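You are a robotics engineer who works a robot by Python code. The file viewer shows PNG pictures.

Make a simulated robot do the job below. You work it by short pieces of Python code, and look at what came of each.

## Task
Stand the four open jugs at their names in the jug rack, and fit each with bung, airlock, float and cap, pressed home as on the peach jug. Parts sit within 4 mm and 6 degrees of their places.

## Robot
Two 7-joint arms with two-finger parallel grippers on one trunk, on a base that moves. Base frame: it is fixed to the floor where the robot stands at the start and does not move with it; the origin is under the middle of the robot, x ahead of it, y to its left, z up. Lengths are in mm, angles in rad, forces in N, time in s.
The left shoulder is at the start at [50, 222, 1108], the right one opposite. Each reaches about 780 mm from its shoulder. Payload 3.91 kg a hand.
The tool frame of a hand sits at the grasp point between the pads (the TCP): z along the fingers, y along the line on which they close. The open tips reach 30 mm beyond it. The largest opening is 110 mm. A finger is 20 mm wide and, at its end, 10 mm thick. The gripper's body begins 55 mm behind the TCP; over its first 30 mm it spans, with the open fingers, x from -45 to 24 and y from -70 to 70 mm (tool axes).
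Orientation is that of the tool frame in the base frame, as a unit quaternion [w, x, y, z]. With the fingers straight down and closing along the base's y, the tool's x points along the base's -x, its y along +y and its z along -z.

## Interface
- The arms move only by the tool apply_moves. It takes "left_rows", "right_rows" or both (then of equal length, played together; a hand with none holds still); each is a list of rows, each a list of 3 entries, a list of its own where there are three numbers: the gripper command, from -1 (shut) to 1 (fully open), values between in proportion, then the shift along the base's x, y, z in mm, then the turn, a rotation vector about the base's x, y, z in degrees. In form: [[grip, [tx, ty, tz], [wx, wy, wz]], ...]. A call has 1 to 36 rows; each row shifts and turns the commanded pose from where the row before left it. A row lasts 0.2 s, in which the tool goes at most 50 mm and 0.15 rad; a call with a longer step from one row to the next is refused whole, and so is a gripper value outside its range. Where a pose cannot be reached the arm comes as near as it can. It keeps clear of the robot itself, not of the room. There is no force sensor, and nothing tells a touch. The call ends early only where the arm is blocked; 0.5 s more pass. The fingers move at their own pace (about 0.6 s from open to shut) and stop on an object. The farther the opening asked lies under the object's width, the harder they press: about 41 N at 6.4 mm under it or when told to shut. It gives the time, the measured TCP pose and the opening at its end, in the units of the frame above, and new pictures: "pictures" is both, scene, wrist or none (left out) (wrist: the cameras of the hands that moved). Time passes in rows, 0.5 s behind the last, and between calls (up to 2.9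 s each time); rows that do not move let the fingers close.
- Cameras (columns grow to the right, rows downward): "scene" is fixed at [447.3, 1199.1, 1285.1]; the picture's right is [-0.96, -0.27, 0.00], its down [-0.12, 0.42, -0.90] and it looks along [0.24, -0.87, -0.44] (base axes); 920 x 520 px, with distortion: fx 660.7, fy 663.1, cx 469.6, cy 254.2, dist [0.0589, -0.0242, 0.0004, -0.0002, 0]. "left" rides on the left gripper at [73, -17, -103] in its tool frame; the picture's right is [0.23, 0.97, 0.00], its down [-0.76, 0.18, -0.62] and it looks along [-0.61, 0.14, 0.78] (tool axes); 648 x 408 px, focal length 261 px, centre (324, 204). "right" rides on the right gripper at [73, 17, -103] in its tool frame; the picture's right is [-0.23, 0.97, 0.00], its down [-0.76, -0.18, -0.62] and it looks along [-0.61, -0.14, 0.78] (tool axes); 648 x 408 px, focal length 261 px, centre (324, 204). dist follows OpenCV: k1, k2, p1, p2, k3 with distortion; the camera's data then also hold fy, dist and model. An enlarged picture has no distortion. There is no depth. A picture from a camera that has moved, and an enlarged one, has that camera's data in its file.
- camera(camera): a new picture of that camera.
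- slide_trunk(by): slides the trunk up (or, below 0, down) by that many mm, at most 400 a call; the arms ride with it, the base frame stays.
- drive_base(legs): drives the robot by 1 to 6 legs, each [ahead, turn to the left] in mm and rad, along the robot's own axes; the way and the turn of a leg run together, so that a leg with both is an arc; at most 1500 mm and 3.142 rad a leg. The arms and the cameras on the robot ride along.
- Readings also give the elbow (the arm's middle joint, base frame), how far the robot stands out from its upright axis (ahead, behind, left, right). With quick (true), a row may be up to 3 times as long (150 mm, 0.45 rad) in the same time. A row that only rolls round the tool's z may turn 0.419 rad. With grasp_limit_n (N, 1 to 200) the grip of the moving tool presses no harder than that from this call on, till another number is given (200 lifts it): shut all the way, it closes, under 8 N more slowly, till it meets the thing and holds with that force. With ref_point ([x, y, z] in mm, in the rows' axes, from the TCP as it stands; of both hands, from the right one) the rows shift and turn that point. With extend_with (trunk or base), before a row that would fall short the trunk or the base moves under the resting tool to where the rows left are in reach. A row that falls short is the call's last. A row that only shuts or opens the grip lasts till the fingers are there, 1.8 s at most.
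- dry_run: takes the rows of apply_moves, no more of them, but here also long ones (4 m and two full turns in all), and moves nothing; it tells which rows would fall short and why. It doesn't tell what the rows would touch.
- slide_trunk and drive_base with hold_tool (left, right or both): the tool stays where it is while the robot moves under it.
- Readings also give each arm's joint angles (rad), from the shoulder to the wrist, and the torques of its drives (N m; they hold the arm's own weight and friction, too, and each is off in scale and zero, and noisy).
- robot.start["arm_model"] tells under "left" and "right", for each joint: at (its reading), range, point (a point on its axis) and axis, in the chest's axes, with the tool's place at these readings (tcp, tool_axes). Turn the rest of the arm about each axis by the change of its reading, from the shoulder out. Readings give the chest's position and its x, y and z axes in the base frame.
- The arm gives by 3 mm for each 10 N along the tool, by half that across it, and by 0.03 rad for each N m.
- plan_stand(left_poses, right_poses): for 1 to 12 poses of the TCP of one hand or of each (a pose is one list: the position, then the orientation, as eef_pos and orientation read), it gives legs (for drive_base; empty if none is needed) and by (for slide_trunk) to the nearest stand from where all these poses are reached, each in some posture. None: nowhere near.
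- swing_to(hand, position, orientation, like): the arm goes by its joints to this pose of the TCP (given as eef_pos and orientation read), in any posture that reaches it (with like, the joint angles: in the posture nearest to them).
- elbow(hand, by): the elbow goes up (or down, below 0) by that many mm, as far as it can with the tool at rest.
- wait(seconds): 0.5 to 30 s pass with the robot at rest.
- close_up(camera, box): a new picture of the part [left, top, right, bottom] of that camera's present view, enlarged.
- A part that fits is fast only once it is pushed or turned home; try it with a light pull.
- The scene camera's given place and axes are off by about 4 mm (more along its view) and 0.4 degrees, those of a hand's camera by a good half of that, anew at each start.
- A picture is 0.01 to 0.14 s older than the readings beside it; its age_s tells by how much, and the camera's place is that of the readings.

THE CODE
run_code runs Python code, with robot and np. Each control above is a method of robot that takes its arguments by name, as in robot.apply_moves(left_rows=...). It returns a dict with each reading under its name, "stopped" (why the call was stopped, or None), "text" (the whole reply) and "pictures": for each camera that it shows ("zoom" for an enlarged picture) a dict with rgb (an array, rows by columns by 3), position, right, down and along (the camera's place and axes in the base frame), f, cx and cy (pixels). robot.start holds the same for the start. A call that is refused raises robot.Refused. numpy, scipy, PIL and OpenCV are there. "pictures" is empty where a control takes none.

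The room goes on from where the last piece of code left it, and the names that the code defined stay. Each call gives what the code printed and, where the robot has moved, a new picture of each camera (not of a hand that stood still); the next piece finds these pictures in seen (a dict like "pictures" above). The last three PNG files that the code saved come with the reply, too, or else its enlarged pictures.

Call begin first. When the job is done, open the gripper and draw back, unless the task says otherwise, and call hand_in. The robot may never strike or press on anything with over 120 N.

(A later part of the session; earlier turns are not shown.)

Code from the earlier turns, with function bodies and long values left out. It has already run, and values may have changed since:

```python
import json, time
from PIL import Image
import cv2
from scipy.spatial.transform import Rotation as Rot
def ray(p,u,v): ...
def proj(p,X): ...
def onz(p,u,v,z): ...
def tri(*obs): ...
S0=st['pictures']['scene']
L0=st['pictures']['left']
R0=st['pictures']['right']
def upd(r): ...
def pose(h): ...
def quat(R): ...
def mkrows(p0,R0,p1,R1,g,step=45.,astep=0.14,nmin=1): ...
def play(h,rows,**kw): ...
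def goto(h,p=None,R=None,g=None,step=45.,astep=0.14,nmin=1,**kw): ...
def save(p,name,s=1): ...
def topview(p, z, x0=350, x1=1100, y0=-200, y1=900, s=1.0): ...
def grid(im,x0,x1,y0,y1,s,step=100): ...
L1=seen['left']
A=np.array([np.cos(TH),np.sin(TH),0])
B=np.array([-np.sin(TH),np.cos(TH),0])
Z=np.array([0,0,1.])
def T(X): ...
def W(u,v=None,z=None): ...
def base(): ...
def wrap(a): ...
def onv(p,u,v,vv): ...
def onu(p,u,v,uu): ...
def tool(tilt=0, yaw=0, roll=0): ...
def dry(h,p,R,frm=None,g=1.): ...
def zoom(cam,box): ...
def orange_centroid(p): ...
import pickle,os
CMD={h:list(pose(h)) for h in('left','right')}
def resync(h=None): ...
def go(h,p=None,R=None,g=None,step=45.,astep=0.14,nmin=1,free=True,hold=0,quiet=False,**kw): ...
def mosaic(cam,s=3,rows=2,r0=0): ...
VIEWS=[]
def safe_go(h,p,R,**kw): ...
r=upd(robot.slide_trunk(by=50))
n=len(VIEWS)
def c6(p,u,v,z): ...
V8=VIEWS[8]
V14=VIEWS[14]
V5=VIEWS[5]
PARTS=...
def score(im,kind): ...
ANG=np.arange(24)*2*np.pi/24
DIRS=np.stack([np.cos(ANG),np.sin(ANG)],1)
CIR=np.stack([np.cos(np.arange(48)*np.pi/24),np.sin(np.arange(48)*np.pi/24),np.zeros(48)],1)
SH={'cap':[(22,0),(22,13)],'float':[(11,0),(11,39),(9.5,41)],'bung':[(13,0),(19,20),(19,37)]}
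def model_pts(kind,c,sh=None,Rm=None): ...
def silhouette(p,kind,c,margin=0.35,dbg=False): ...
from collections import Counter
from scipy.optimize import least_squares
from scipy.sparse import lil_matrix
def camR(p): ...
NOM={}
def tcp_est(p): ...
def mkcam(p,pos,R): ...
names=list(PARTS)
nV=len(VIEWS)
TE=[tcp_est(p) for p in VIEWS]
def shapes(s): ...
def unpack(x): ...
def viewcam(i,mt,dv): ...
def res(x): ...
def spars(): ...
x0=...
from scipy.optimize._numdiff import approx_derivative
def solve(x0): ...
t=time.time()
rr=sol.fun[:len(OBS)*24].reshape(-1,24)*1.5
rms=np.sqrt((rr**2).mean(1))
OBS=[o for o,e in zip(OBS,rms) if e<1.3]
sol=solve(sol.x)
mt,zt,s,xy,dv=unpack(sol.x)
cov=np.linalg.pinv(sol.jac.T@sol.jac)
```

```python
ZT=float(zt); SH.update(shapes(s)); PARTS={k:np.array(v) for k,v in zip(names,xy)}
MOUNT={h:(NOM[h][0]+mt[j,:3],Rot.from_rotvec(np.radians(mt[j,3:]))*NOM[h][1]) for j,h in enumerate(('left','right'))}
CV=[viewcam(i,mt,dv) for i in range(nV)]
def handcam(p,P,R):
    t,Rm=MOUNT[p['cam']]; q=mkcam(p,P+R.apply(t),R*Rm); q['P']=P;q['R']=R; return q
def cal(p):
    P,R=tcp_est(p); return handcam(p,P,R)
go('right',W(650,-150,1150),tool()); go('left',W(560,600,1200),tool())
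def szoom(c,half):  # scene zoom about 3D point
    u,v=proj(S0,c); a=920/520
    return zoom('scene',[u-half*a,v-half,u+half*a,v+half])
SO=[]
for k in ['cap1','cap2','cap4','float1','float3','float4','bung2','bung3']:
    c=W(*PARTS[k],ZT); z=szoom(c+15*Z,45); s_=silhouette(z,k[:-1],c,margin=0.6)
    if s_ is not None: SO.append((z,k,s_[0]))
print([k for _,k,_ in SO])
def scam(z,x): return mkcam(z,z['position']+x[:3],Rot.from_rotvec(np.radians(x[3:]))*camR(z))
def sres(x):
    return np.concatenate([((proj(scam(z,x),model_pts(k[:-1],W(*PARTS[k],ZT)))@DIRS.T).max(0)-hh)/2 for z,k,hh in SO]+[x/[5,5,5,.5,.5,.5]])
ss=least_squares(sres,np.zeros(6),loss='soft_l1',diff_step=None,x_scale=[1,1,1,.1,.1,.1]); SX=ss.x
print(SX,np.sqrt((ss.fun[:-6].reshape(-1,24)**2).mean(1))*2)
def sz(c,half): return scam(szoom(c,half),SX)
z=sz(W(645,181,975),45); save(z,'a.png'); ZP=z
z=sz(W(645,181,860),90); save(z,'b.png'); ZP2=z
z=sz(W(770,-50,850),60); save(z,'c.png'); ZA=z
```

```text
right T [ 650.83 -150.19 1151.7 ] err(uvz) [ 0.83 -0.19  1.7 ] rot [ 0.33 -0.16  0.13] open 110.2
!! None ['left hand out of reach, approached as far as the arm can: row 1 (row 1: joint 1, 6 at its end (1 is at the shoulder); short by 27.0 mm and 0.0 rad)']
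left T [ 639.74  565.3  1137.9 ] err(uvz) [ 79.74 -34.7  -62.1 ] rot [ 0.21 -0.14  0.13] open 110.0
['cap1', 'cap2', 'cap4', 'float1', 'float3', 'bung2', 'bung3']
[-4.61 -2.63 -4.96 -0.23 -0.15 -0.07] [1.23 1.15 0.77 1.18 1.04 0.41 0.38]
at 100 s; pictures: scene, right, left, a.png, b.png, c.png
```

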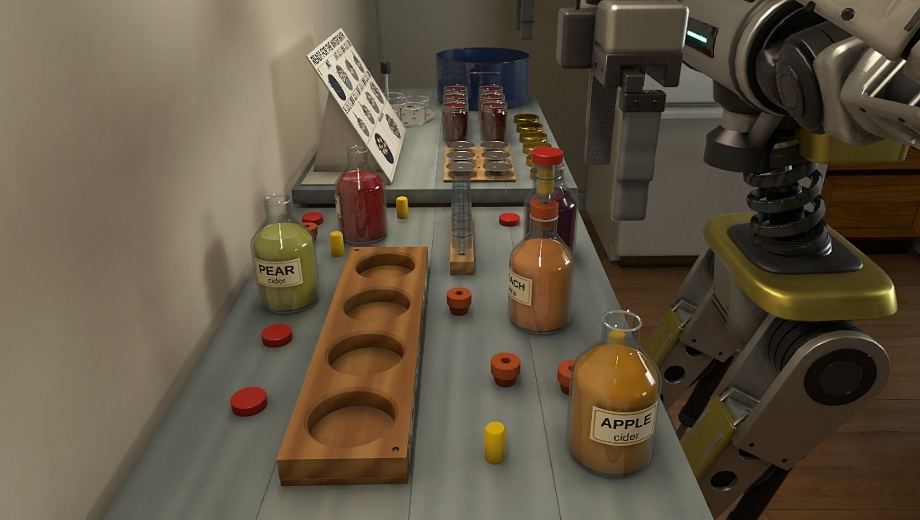

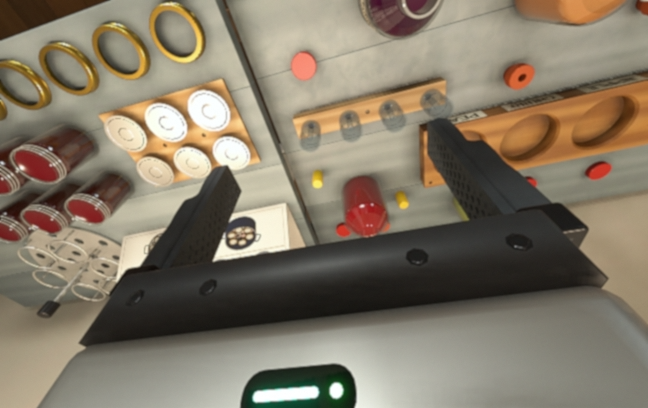

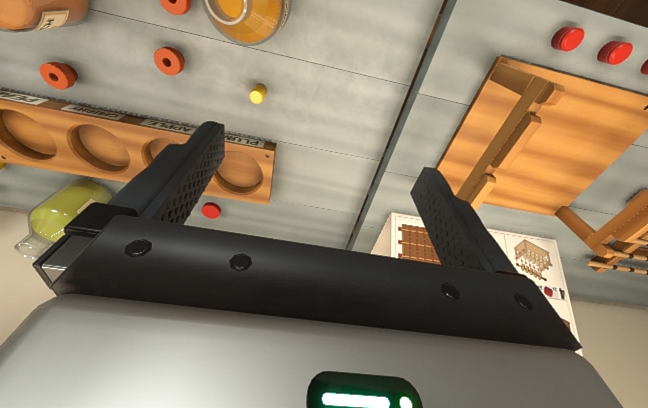

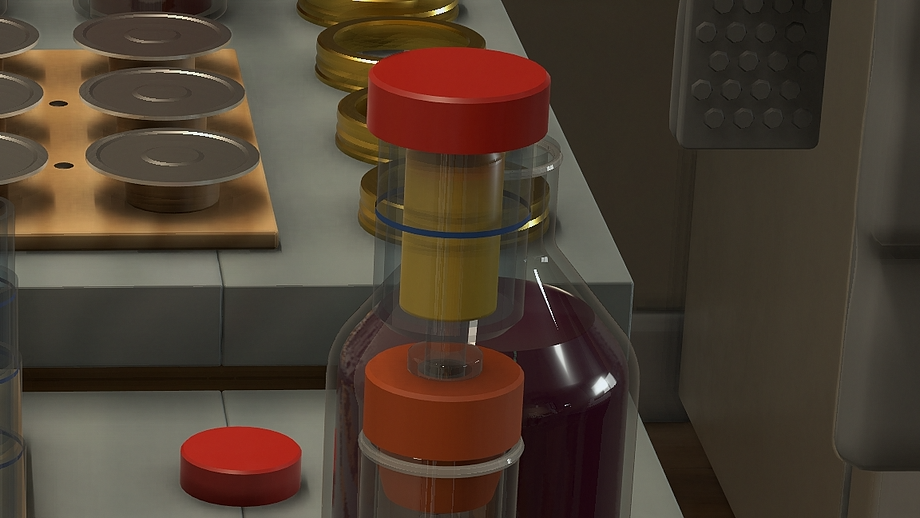

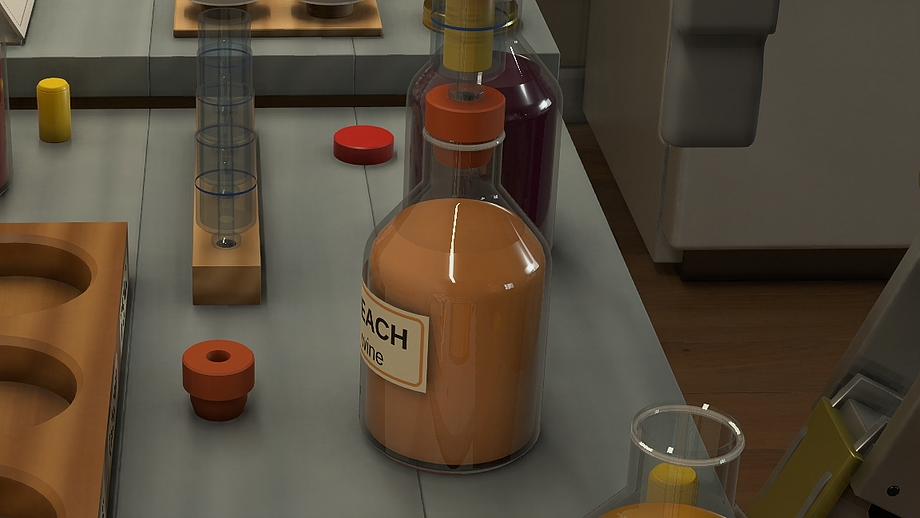

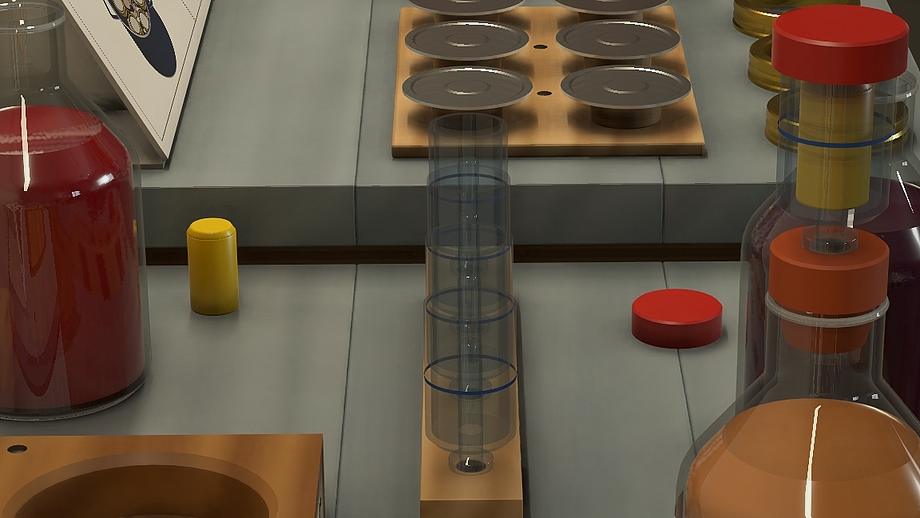

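```python
def samp(im,uv):
    uv=(np.asarray(uv).reshape(1,-1,2)-0.5).astype(np.float32)
    return cv2.remap(im,uv[...,0],uv[...,1],cv2.INTER_LINEAR,borderValue=float('nan'))[0]
def inview(p,c,m=40):
    if (c-p['position'])@p['along']<30: return False
    u,v=proj(p,c); H,Wd=p['rgb'].shape[:2]; return m<u<Wd-m and m<v<H-m
def crop(p,c,rad,circles=(),size=300,pts=()):
    # virtual camera looking straight at c, up = +z
    d=c-p['position']; dist=np.linalg.norm(d); al=d/dist; ri=np.cross(al,Z)
    if np.linalg.norm(ri)<0.2: ri=np.cross(al,A)*-1
    ri/=np.linalg.norm(ri); dn=np.cross(al,ri); f=size/2*dist/rad
    q={'position':p['position'],'right':ri,'down':dn,'along':al,'f':f,'cx':size/2,'cy':size/2}
    xx,yy=np.meshgrid(np.arange(size)+.5-size/2,np.arange(size)+.5-size/2)
    P=p['position']+(al+xx[...,None]/f*ri+yy[...,None]/f*dn).reshape(-1,3)*100
    uv=(proj(p,P).reshape(size,size,2)-.5).astype(np.float32)
    im=cv2.remap(p['rgb'],uv[...,0],uv[...,1],cv2.INTER_CUBIC); q['rgb']=im.copy()
    for cc,r_ in circles:
        for a in proj(q,CIR*r_+cc): cv2.circle(im,(int((a[0]-.5)*16),int((a[1]-.5)*16)),12,(0,255,0),-1,cv2.LINE_AA,4)
    for pt in pts:
        a=proj(q,pt); cv2.circle(im,(int((a[0]-.5)*16),int((a[1]-.5)*16)),24,(0,255,255),-1,cv2.LINE_AA,4)
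    return im,q
def sheet(ims,name,cols=4):
    ims=list(ims)
    while len(ims)%cols: ims.append(np.zeros_like(ims[0]))
    Image.fromarray(np.vstack([np.hstack(ims[i:i+cols]) for i in range(0,len(ims),cols)])).save(name)
def lab(im,t):
    cv2.putText(im,str(t),(3,14),0,0.5,(255,255,0),1,cv2.LINE_AA); return im
J0={'apple':tri((CV[2],853/.6,105/.6),(CV[5],455/.6,372/.6))[0],'cherry':tri((CV[14],551/.6,383/.6),(CV[15],443/.6,235/.6))[0],
'pear':tri((CV[1],150/.6,350/.6),(CV[15],898/.6,249/.6))[0],'plum':tri((CV[5],1026/.6,453/.6),(ZP,520,158))[0]}
for k,c in J0.items(): print(k,T(c))
ims=[]
for k,c in J0.items():
    vs=[i for i,p in enumerate(CV) if inview(p,c)]
    print(k,vs)
    for i in vs[:12]: ims.append(lab(crop(CV[i],c,35,size=150)[0],f'{k}{i}'))
sheet(ims,'a.png',8)
c=W(645,181,1010); vs=[i for i,p in enumerate(CV) if inview(p,c)]
sheet([lab(crop(CV[i],c,50,size=200)[0],i) for i in vs],'b.png',5)
```

```text
apple [591.13 460.23 924.84]
cherry [ 948.81 -132.14  927.66]
pear [1026.19  120.77  926.92]
plum [597.   -54.86 917.95]
apple [2, 4, 5, 9, 10, 11]
cherry [12, 14, 15, 16, 19, 21, 22]
pear [0, 1, 3, 6, 7, 8, 9, 12, 14, 15, 16, 18, 22]
plum [5, 18, 19, 20, 21]
at 100 s; pictures: a.png, b.png
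```

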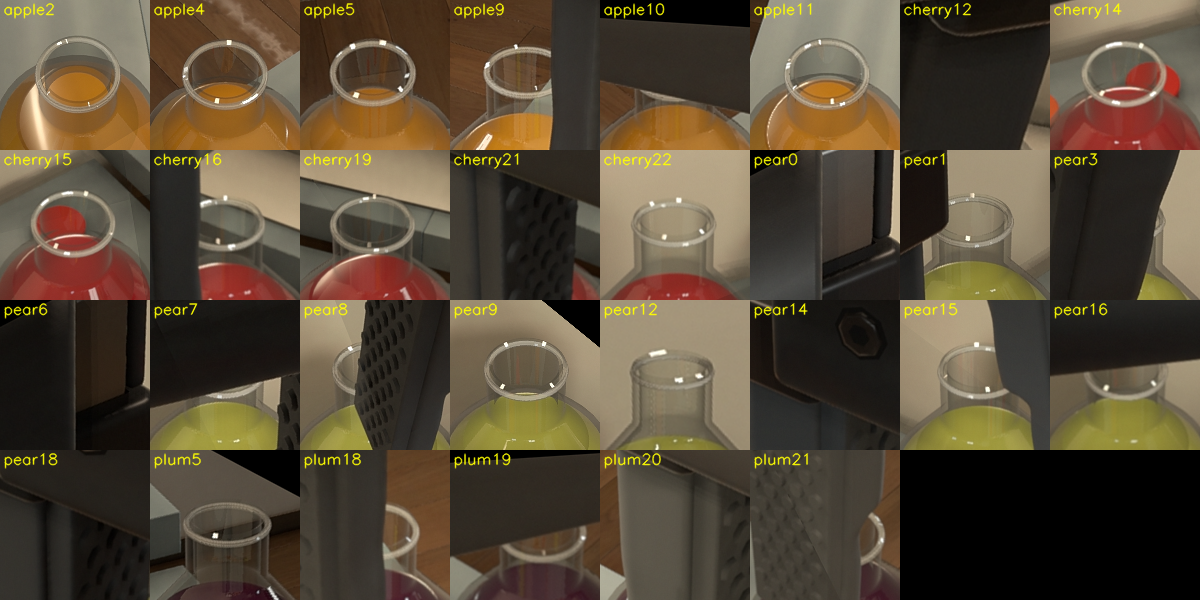

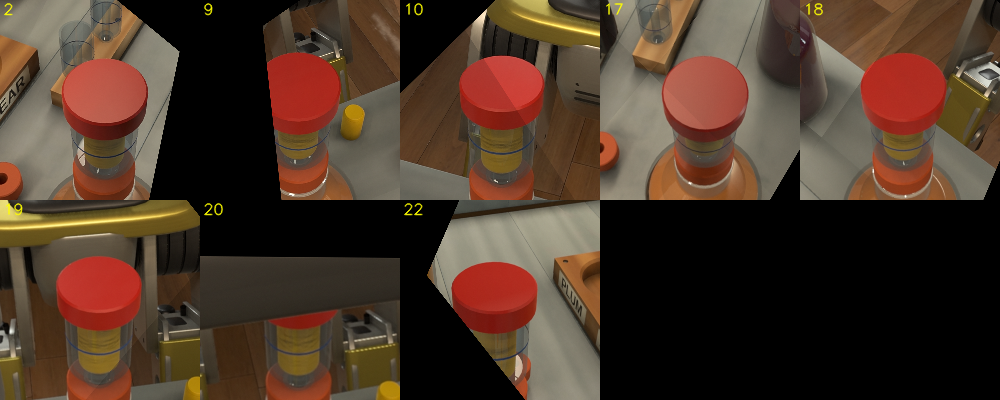

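```python
from scipy.optimize import minimize
C96=np.stack([np.cos(np.arange(96)*np.pi/48),np.sin(np.arange(96)*np.pi/48),np.zeros(96)],1)
def white(p):
    if 'wh' not in p: p['wh']=cv2.GaussianBlur(np.minimum(p['rgb'].min(2),190).astype(np.float32),(0,0),0.8)
    return p['wh']
def ringscore(p,c,r_,off=2.3,imf=white,clip=40,Rm=None):
    Cc=C96 if Rm is None else C96@Rm.T
    uv=proj(p,Cc*r_+c); t=np.roll(uv,-1,0)-np.roll(uv,1,0); n=np.stack([t[:,1],-t[:,0]],1); 
    sc=np.linalg.norm(t,axis=1).max()/(2*r_*np.pi/48); n=n/np.linalg.norm(n,axis=1)[:,None]*off*sc
    im=imf(p); s=np.mean([samp(im,uv+k*n) for k in(-.25,0,.25)],0)-0.5*(samp(im,uv+n)+samp(im,uv-n))
    return np.mean(np.nan_to_num(np.clip(s,-clip,clip)))
def fitring(views,c,r_=18.2,freez=True,freer=False,rng=3,**kw):
    def f(x): return -sum(ringscore(p,c+[x[0],x[1],x[2] if freez else 0],r_+(x[3] if freer else 0),**kw) for p in views)
    g=np.arange(-rng,rng+.1,1.5)
    best=min(((f([a,b,cz,0]),a,b,cz) for a in g for b in g for cz in (g if freez else [0])))
    x0=np.array([*best[1:],0.]); o=minimize(f,x0,method='Nelder-Mead',options={'initial_simplex':np.vstack([x0,x0+np.eye(4)*.8]),'xatol':.02,'fatol':.01})
    x=o.x; return c+[x[0],x[1],x[2] if freez else 0], r_+(x[3] if freer else 0), -o.fun/len(views)
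JV={'apple':[2,4,5,11],'cherry':[14,15,19,22],'pear':[1,9,12,15],'plum':[5,19,18]}
J0['plum']=onz(CV[5],1026/.6,453/.6,926)
JUG={};ims=[]
for k in J0:
    sv=sz(J0[k],45); vs=[CV[i] for i in JV[k]]+[sv]
    c,r_,sc=fitring(vs,J0[k],freer=True,rng=4.5); JUG[k]=c; print(k,T(c),r_,sc)
    row=[crop(p,c,30,[(c,r_)],220)[0] for p in vs]
    ims+=row+[np.zeros_like(row[0])]*(5-len(row))
sheet(ims,'a.png',5)
# peach cap
c=W(645,181,1005); obs=[(p,silhouette(p,'cap',c,0.5)) for p in [CV[i] for i in (2,10,18,19)]+[ZP]]
obs=[(p,s_[0]) for p,s_ in obs if s_ is not None]; print(len(obs))
def fitpart(obs,kind,c0,freez=True):
    f=lambda x:np.concatenate([(proj(p,model_pts(kind,c0+[x[0],x[1],x[2] if freez else 0]))@DIRS.T).max(0)-hh for p,hh in obs])
    o=least_squares(f,np.zeros(3),loss='soft_l1',f_scale=1.0); x=o.x
    return c0+[x[0],x[1],x[2] if freez else 0],np.sqrt((o.fun.reshape(-1,24)**2).mean(1))
if obs: 
    PC,e=fitpart(obs,'cap',c); print('peach cap bottom',T(PC),e)
```

```text
apple [592.16 459.3  927.91] 18.151764273472423 33.67925109863281
cherry [ 950.08 -132.26  927.69] 18.278958345118067 27.60513916015625
pear [1026.76  120.15  929.22] 18.470223810587257 13.796363830566406
plum [604.22 -38.77 927.9 ] 18.34577297943185 17.28577995300293
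4
peach cap bottom [ 642.36  180.97 1007.58] [1.91 1.07 2.19 1.54]
at 100 s; pictures: a.png
```

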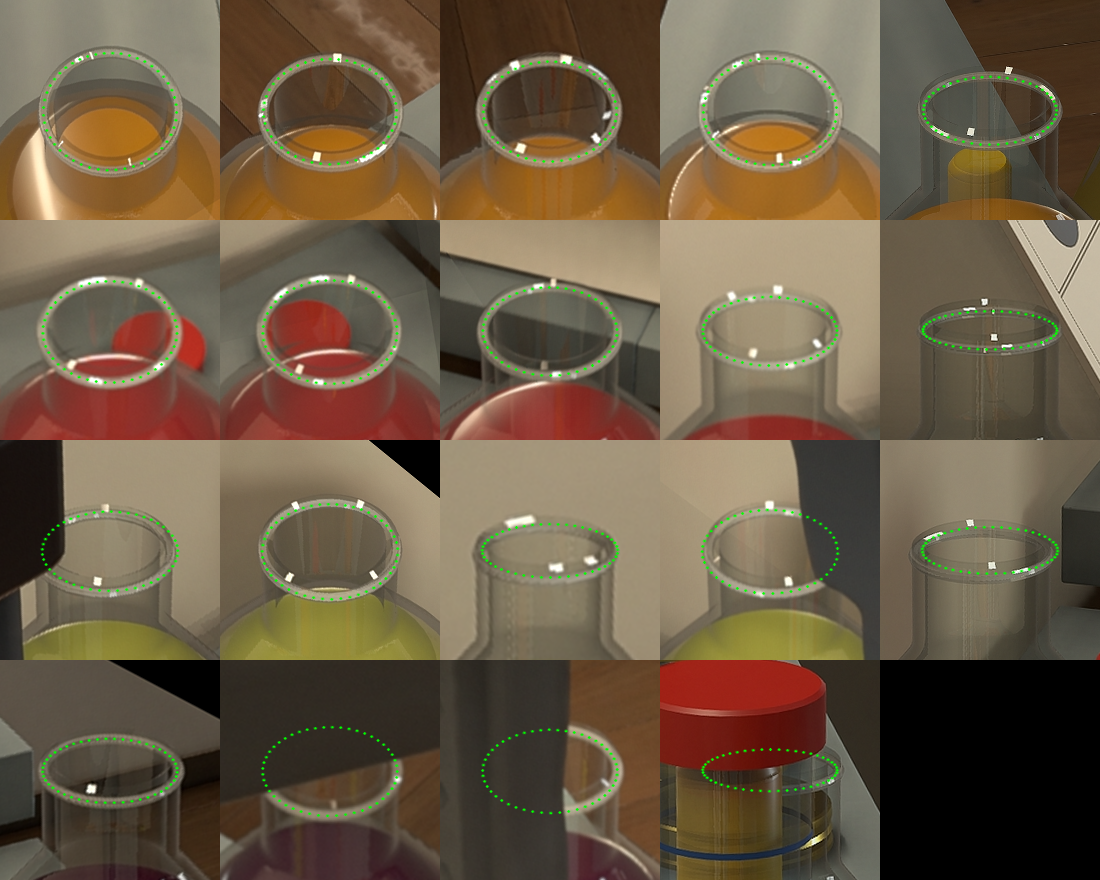

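```python
JUG['pear']=W(1027.8,120.3,928)
pc=PC*[1,1,0]
prof=[(20.8,1007.6),(20,1020),(18,988),(18,959),(9,948),(19,944.5),(19,929.5),(11.2,961),(13.2,913)]
ims=[crop(p,pc+Z*965,65,[(pc+Z*z_,r_) for r_,z_ in prof],600)[0] for p in (ZP,CV[10],CV[19])]
ims+=[crop(p,pc+Z*965,65,[],600)[0] for p in (ZP,CV[10],CV[19])]
sheet(ims,'a.png',3)
def rect(p,z,u0,u1,v0,v1,s):
    us=u1-(np.arange(int((u1-u0)*s))+.5)/s; vs=v1-(np.arange(int((v1-v0)*s))+.5)/s
    Vv,U=np.meshgrid(vs,us); P=U[...,None]*A+Vv[...,None]*B+z*Z
    uv=(proj(p,P.reshape(-1,3)).reshape(U.shape+(2,))-.5).astype(np.float32)
    return cv2.remap(p['rgb'],uv[...,0],uv[...,1],cv2.INTER_CUBIC)
def rgrid(im,u0,u1,v0,v1,s,step=50):
    im=im.copy()
    for u in np.arange(np.ceil(u0/step)*step,u1,step):
        y=int((u1-u)*s); cv2.line(im,(0,y),(im.shape[1],y),(0,255,255),1); cv2.putText(im,str(int(u)),(2,y-2),0,0.4,(0,255,255),1)
    for v in np.arange(np.ceil(v0/step)*step,v1,step):
        x=int((v1-v)*s); cv2.line(im,(x,0),(x,im.shape[0]),(0,255,255),1); cv2.putText(im,str(int(v)),(x+2,12),0,0.4,(0,255,255),1)
    return im
print(T(tri((CV[1],708/.6,139/.6),(CV[8],1068/.6,24/.6),(CV[2],702.5/.6,335/.6))[0]),T(tri((CV[1],84/.6,144/.6),(CV[8],253.5/.6,20/.6),(CV[14],727/.6,236.5/.6))[0]))
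bx=(790,970,-20,540,2)
sheet([rgrid(rect(CV[i],796,*bx),*bx) for i in (1,7,16)],'b.png',1)
```

```text
[823.39 498.03 795.71] [938.13  14.06 796.34]
at 100 s; pictures: a.png, b.png
```

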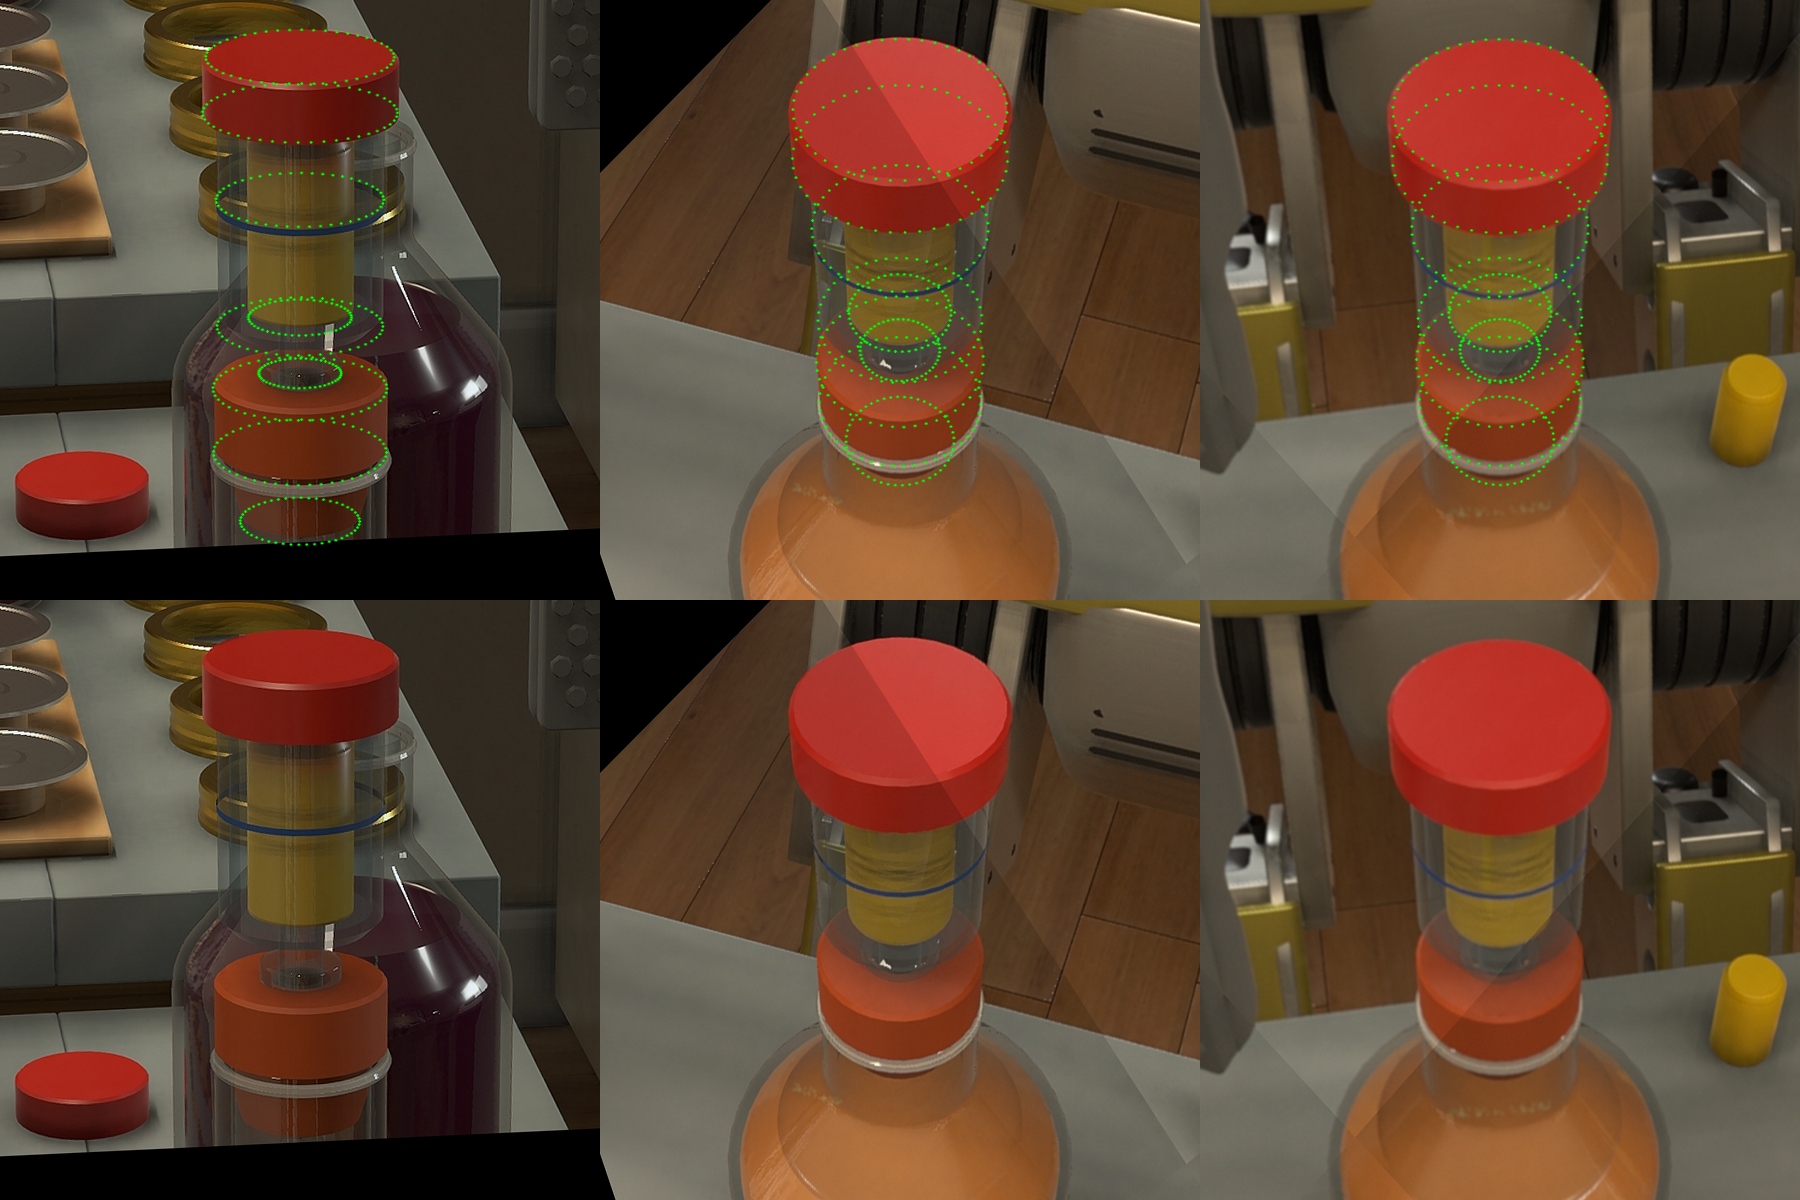

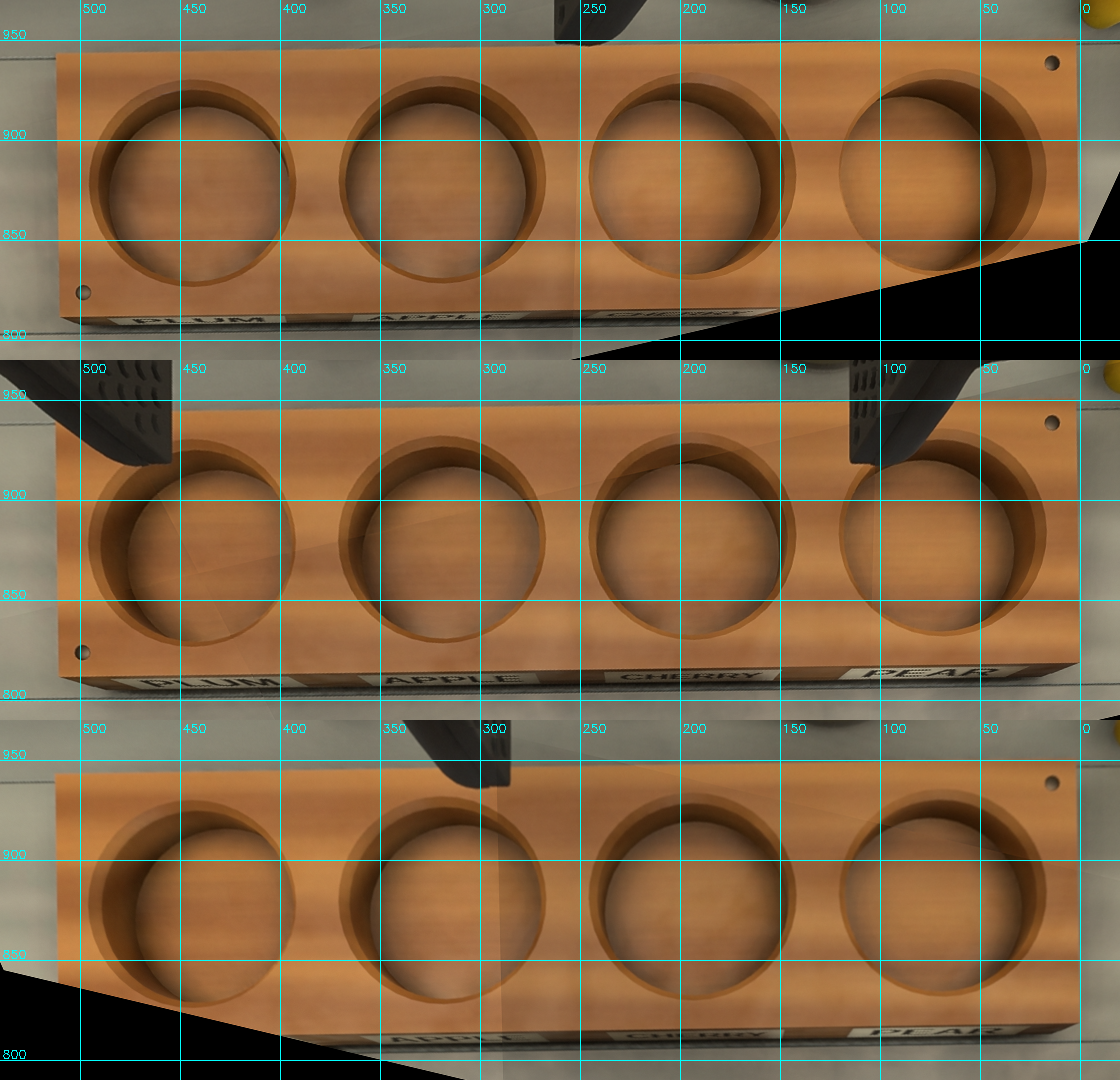

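```python
POCK={'plum':(878.6,443.75),'apple':(880.3,318.75),'cherry':(882.1,193.75),'pear':(883.9,68.7)}
c=W(*POCK['apple'],0)
sv=sz(c+Z*790,60)
ims=[crop(p,c+Z*785,65,[(c+Z*796,51.7),(c+Z*791,47.5),(c+Z*766,47.5)],450)[0] for p in (sv,CV[7],CV[16],CV[2])]
c=JUG['apple']*[1,1,0]; sv=sz(c+Z*850,110)
prof=[(45,ZT+3),(45,ZT+105),(18.7,ZT+138),(18.3,928)]
ims+=[crop(p,c+Z*845,105,[(c+Z*z_,r_) for r_,z_ in prof],450)[0] for p in (sv,CV[5],CV[9],CV[2])]
sheet(ims,'a.png',4)
def blue(p):
    if 'bl' not in p:
        im=p['rgb'].astype(np.float32); p['bl']=cv2.GaussianBlur(-(im[...,0]+im[...,1]*.5-im[...,2]*.7),(0,0),0.7)
    return p['bl']
c=W(757,-75,830); vs=[i for i,p in enumerate(CV) if inview(p,c)]; print(vs)
sheet([lab(crop(CV[i],c,140,size=400)[0],i) for i in vs],'b.png',4)
```

```text
[5, 12, 13, 16, 17, 18, 19, 20, 21]
at 100 s; pictures: a.png, b.png
```

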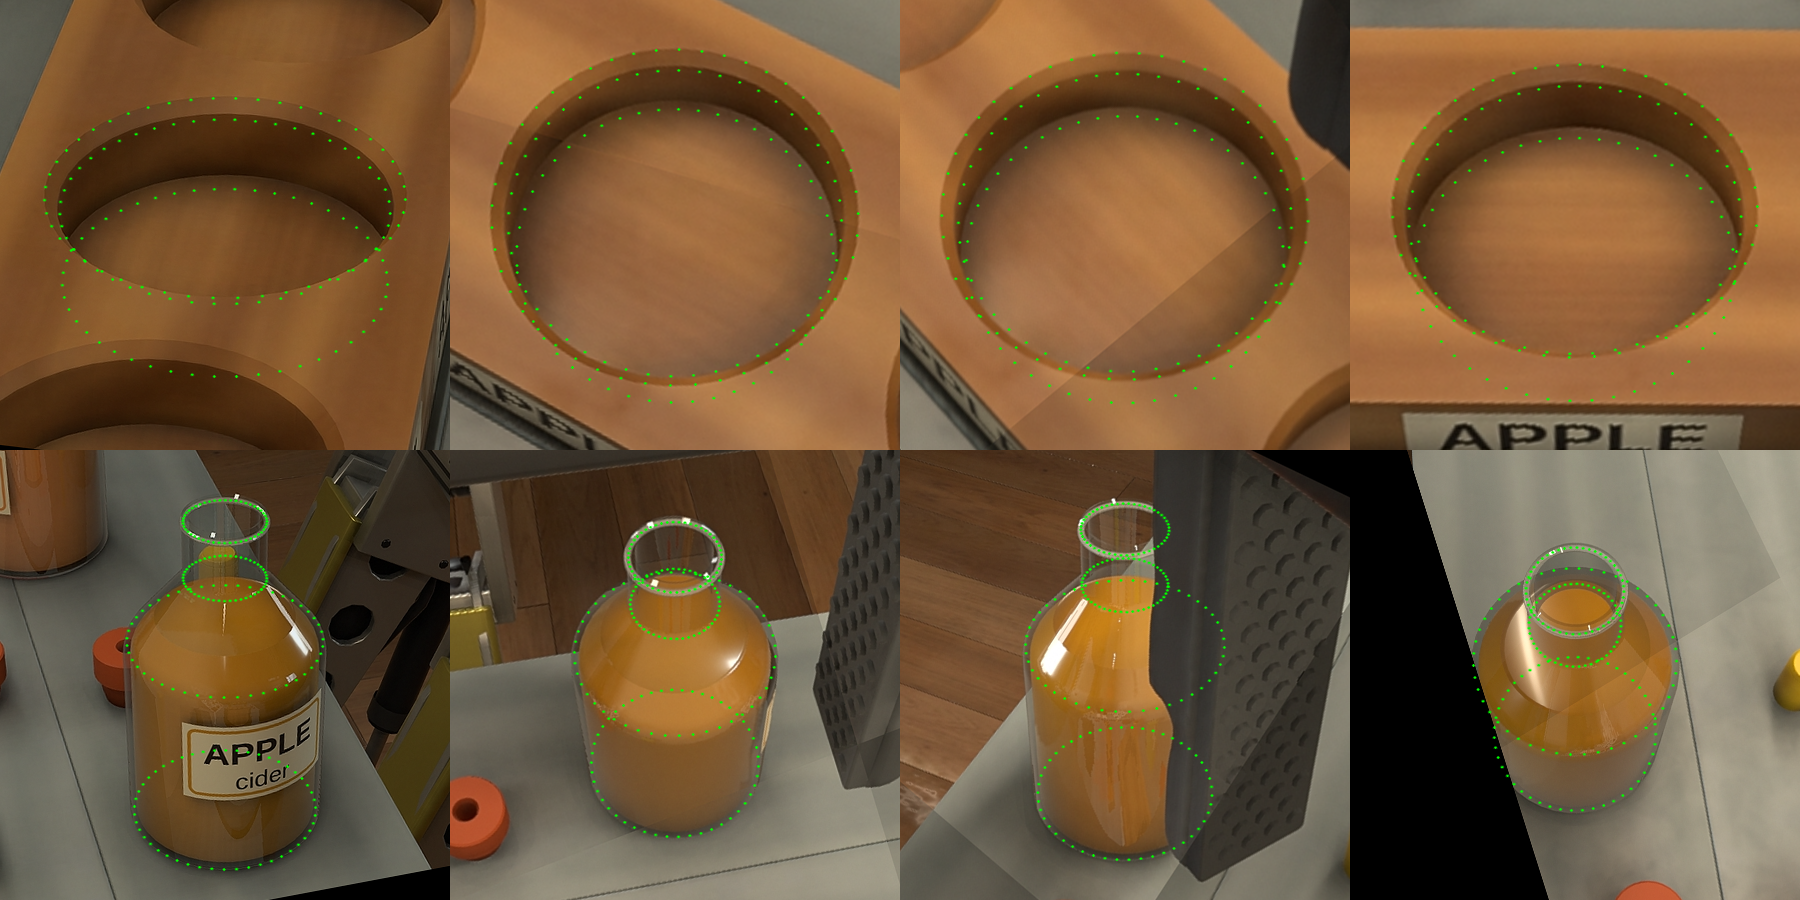

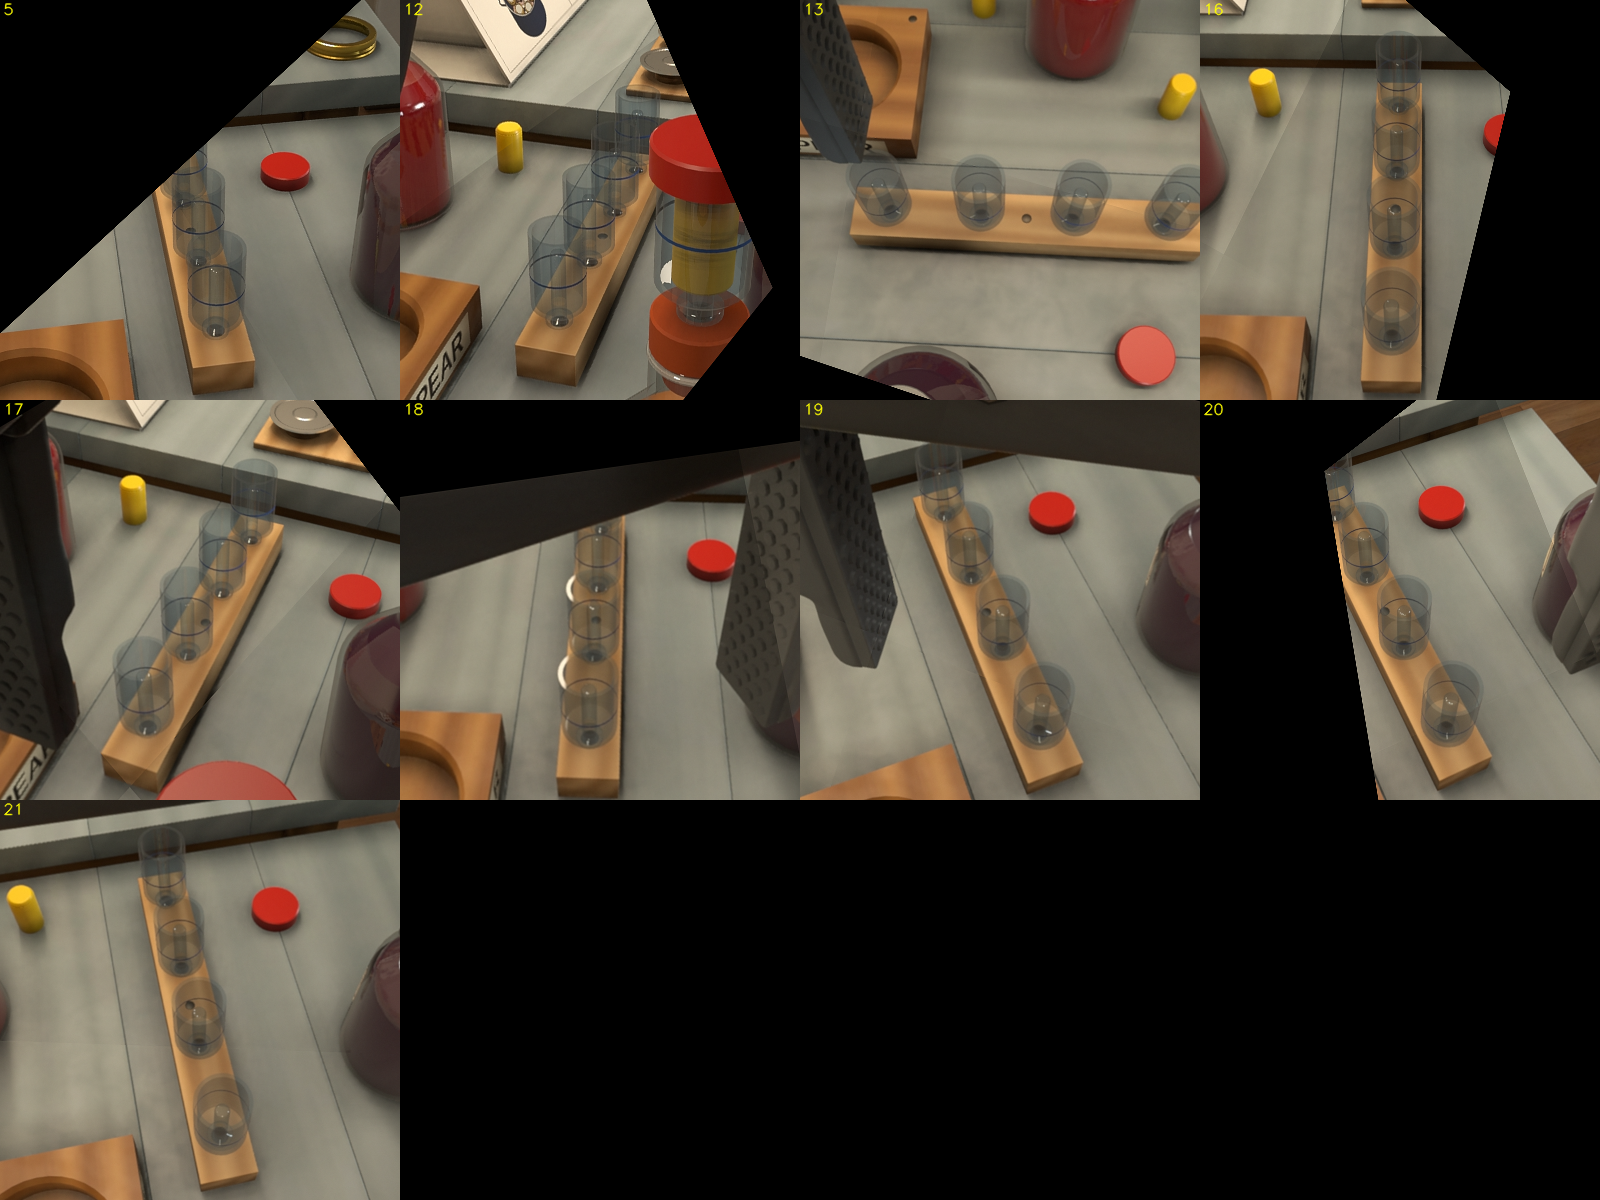

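```python
ZF=770.7
# frame check with start pictures
for p,h in((L0,'left'),(R0,'right'),(L1,'left')):
    q=dict(p); q['cam']=h; t,Rm=NOM[h]; R=camR(p)*Rm.inv(); q=handcam(q,p['position']-R.apply(t),R)
    for k in PARTS:
        c=W(*PARTS[k],ZT); s_=silhouette(q,k[:-1],c)
        if s_ is not None:
            c2,e=fitpart([(q,s_[0])],k[:-1],c,freez=False); print(h,k,T(c2-c),e)
AIR=[];ims=[]
for v0 in (35,-38,-110,-183):
    vs=[CV[i] for i in (5,12,16,17,18,19,20,21,13) if inview(CV[i],W(757,v0,825),30)]
    c,r_,sc=fitring(vs,W(758,v0,826),18,rng=9,imf=blue,off=1.8,clip=15); AIR.append(c); print(T(c),r_,sc)
    ims+=[crop(p,c,50,[(c,r_)],250)[0] for p in vs[-5:]]
sheet(ims,'a.png',5)
sheet([crop(CV[i],W(420,203,720),260,size=500)[0] for i in (5,10,20)],'b.png',3)
```

```text
left float2 [0.75 0.3  0.  ] [0.37]
right cap4 [2.18 2.54 0.  ] [1.06]
right bung3 [5.15 4.33 0.  ] [0.86]
left cap1 [3.56 0.9  0.  ] [0.14]
left cap4 [ 1.52 -2.08  0.  ] [0.7]
left float1 [1.51 0.96 0.  ] [0.2]
left bung1 [0.81 0.67 0.  ] [0.23]
left bung2 [1.33 0.63 0.  ] [0.13]
[761.69  37.95 835.51] 18 1.6134287516276042
[761.91 -47.03 836.44] 18 2.8716309865315757
[ 762.69 -122.26  820.  ] 18 2.325426949395074
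[ 763.67 -193.37  833.96] 18 2.5173001289367676
at 100 s; pictures: a.png, b.png
```

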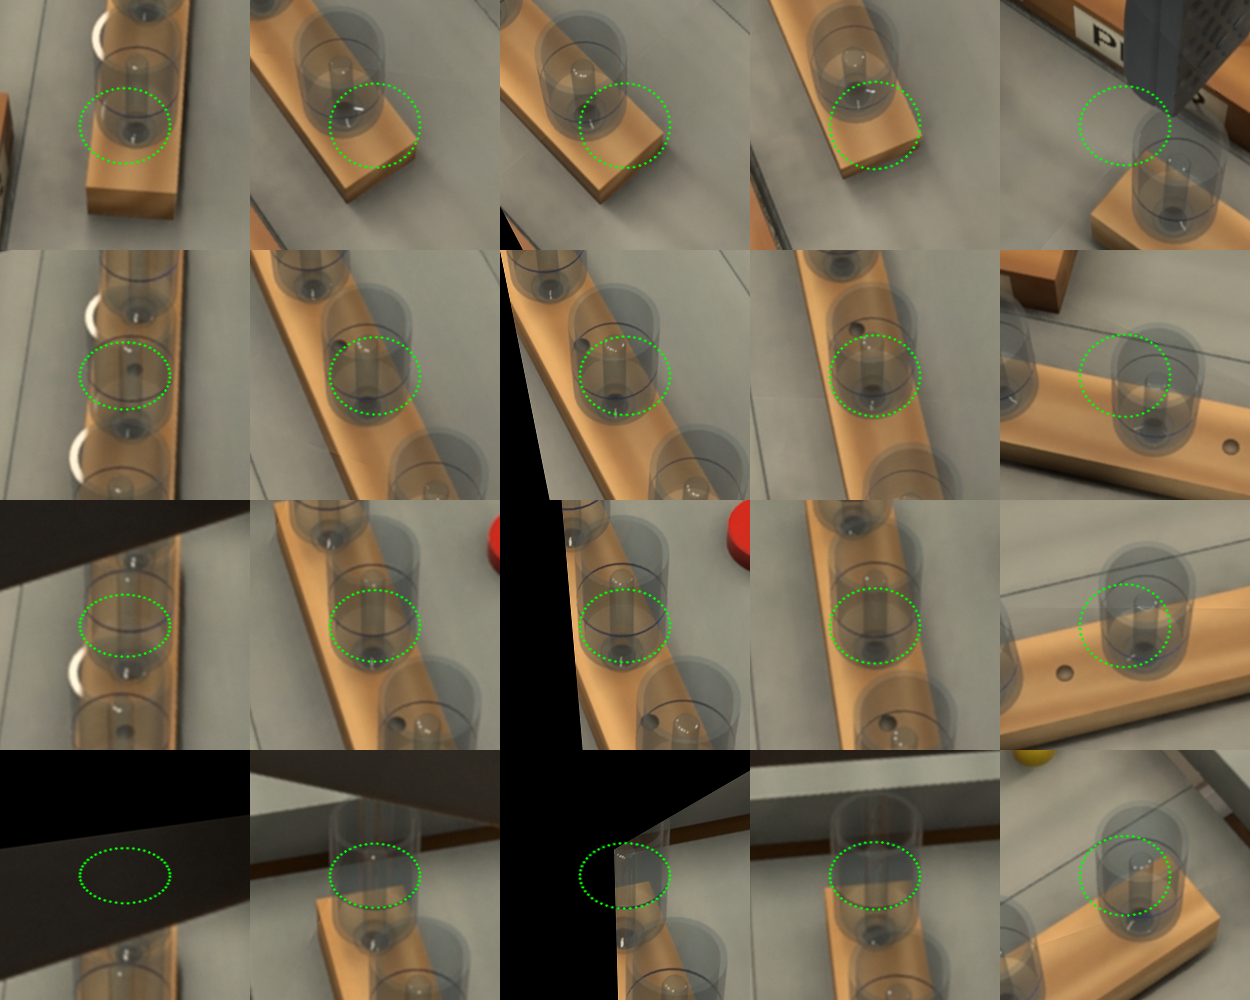

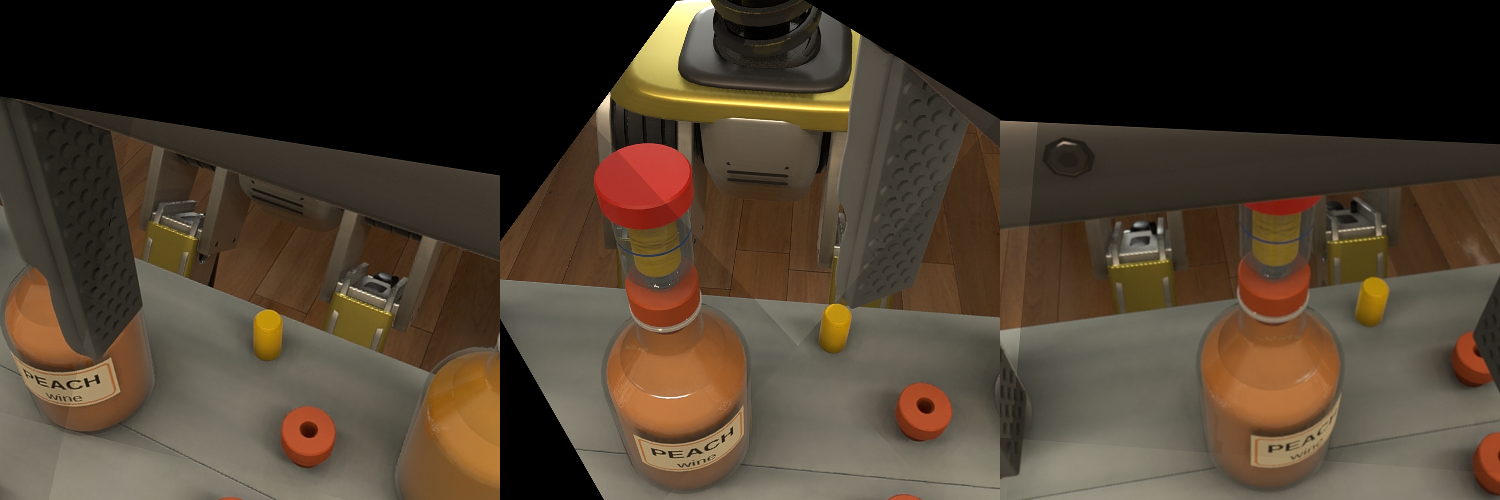

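```python
SC=scam(seen['scene'] if 'scene' in seen else S0,SX)
q10=crop(CV[10],W(420,203,720),260,size=500)[1]; q20=crop(CV[20],W(420,203,720),260,size=500)[1]
X,e=tri((SC,765,297),(q10,112,92)); print('pelvis FL',T(X),e)
for vv in (63,83): print('FR',T(onv(SC,705,232,vv)))
X,e=tri((SC,683,318),(q20,362,232)); print('thighR top',T(X),e)
X,e=tri((SC,722,400),(q20,135,265)); print('thighL top',T(X),e)
def drypath(h,pts,frm=None):
    p0,R0=frm or CMD[h]; rows=[]
    for p,R in pts:
        p=np.array(p,float); rows.append([1,(p-p0).tolist(),np.degrees((R*R0.inv()).as_rotvec()).tolist()]); p0,R0=p,R
    return robot.dry_run(**{h+'_rows':rows})['text']
print(drypath('left',[(W(592,459,1050),tool()),(W(592,459,933),tool()),(W(592,459,1010),tool()),(W(880,319,1010),tool()),(W(880,319,943),tool())]))
print(drypath('right',[(W(604,-39,1050),tool()),(W(604,-39,933),tool()),(W(604,-39,1060),tool()),(W(880,68,1060),tool()),(W(882,194,1010),tool()),(W(880,319,1010),tool()),(W(880,444,1010),tool())]))
print(drypath('right',[(W(950,-132,1050),tool()),(W(950,-132,933),tool()),(W(950,-132,1010),tool()),(W(882,194,1010),tool()),(W(882,194,943),tool())]))
print(drypath('left',[(W(700,400,1100),tool()),(W(700,0,1100),tool()),(W(604,-39,1050),tool()),(W(604,-39,933),tool()),(W(604,-39,1060),tool()),(W(760,40,1060),tool()),(W(882,194,1010),tool()),(W(880,444,1010),tool())]))
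```

```text
pelvis FL [216.11  10.43 728.09] [27.1, 27.1]
FR [370.1   63.   850.18]
FR [377.85  83.   859.03]
thighR top [479.31 289.08 816.17] [16.5, 16.5]
thighL top [282.27  69.31 539.  ] [17.8, 17.8]
left hand would fall short: row 1, 2, 3 (row 1: joint 4 at its end (1 is at the shoulder); short by 35.0 mm and 0.0 rad; another posture of the arm reaches the last pose; with extend_with the robot looks for a place from which the rows are in reach)
right hand would fall short: row 1, 2, 3, 7 (row 1: joint 4 at its end (1 is at the shoulder); short by 16.0 mm and 0.0 rad; no clear posture reaches the last pose from here; with extend_with the robot looks for a place from which the rows are in reach)
every row is in reach
left hand would fall short: row 2, 3, 4, 5, 6 (row 2: the arm would meet the robot's body; short by 21.0 mm and 0.0 rad; another posture of the arm reaches the last pose; with extend_with the robot looks for a place from which the rows are in reach)
at 100 s; pictures: scene
```

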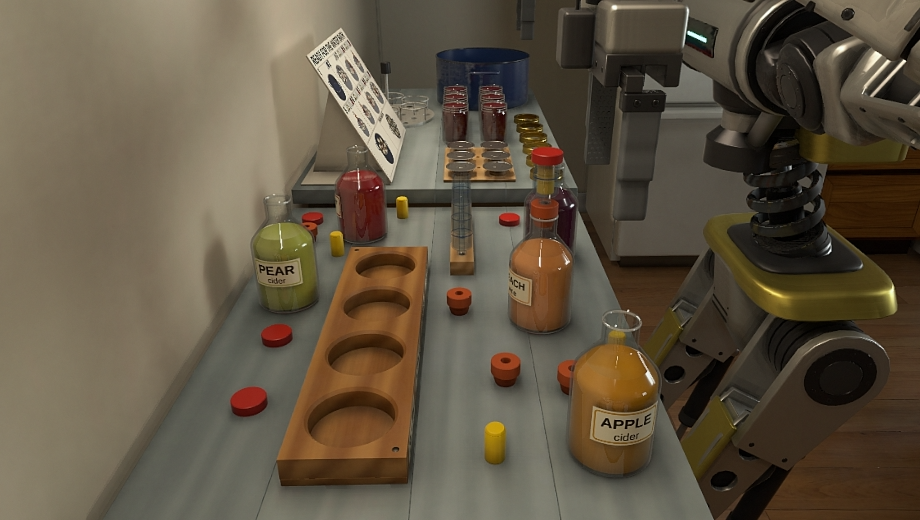

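```python
go('left',W(750,470,1060),tool())
def box_pts(x0,x1,y0,y1,z0,z1,d=8):
    g=lambda a,b:np.linspace(a,b,max(2,int(abs(b-a)/d)+1))
    P=np.array(np.meshgrid(g(x0,x1),g(y0,y1),g(z0,z1))).reshape(3,-1).T
    on=(np.isclose(P[:,0],x0)|np.isclose(P[:,0],x1)).astype(int)+(np.isclose(P[:,1],y0)|np.isclose(P[:,1],y1))+(np.isclose(P[:,2],z0)|np.isclose(P[:,2],z1))
    return P[on>=1]
P,R=pose('left')
z=scam(zoom('scene',[280,0,680,226]),SX); ZG=z
im=z['rgb'].copy()
for x in range(-60,121,20):
    for zz in range(-160,41,20):
        a=proj(z,P+R.apply([x,-17,zz])); cv2.circle(im,(int(a[0]),int(a[1])),2,(0,255,0) if x and zz else (255,255,0),-1)
Image.fromarray(im).save('a.png')
go('left',W(750,470,1060),tool(0,0,90))
P,R=pose('left')
z=scam(zoom('scene',[280,0,680,226]),SX)
im=z['rgb'].copy()
for y in range(-100,101,20):
    for zz in range(-160,41,20):
        a=proj(z,P+R.apply([0,y,zz])); cv2.circle(im,(int(a[0]),int(a[1])),2,(0,255,0) if y and zz else (255,255,0),-1)
Image.fromarray(im).save('b.png')
ZH=scam(zoom('scene',[400,200,920,494]),SX); save(ZH,'c.png')
for uv in [(600,272),(900,330)]: print('back edge',T(onz(CV[8],uv[0]/.6,uv[1]/.6,ZT)))
```

```text
left T [ 750.98  467.62 1060.8 ] err(uvz) [ 0.98 -2.38  0.8 ] rot [0.37 0.18 0.01] open 110.0
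left T [ 750.43  469.74 1060.4 ] err(uvz) [ 0.43 -0.26  0.4 ] rot [-0.02 -0.16 -0.06] open 110.0
back edge [1114.23  284.72  760.66]
back edge [1107.8   641.98  760.66]
at 104 s; pictures: scene, left, a.png, b.png, c.png
```

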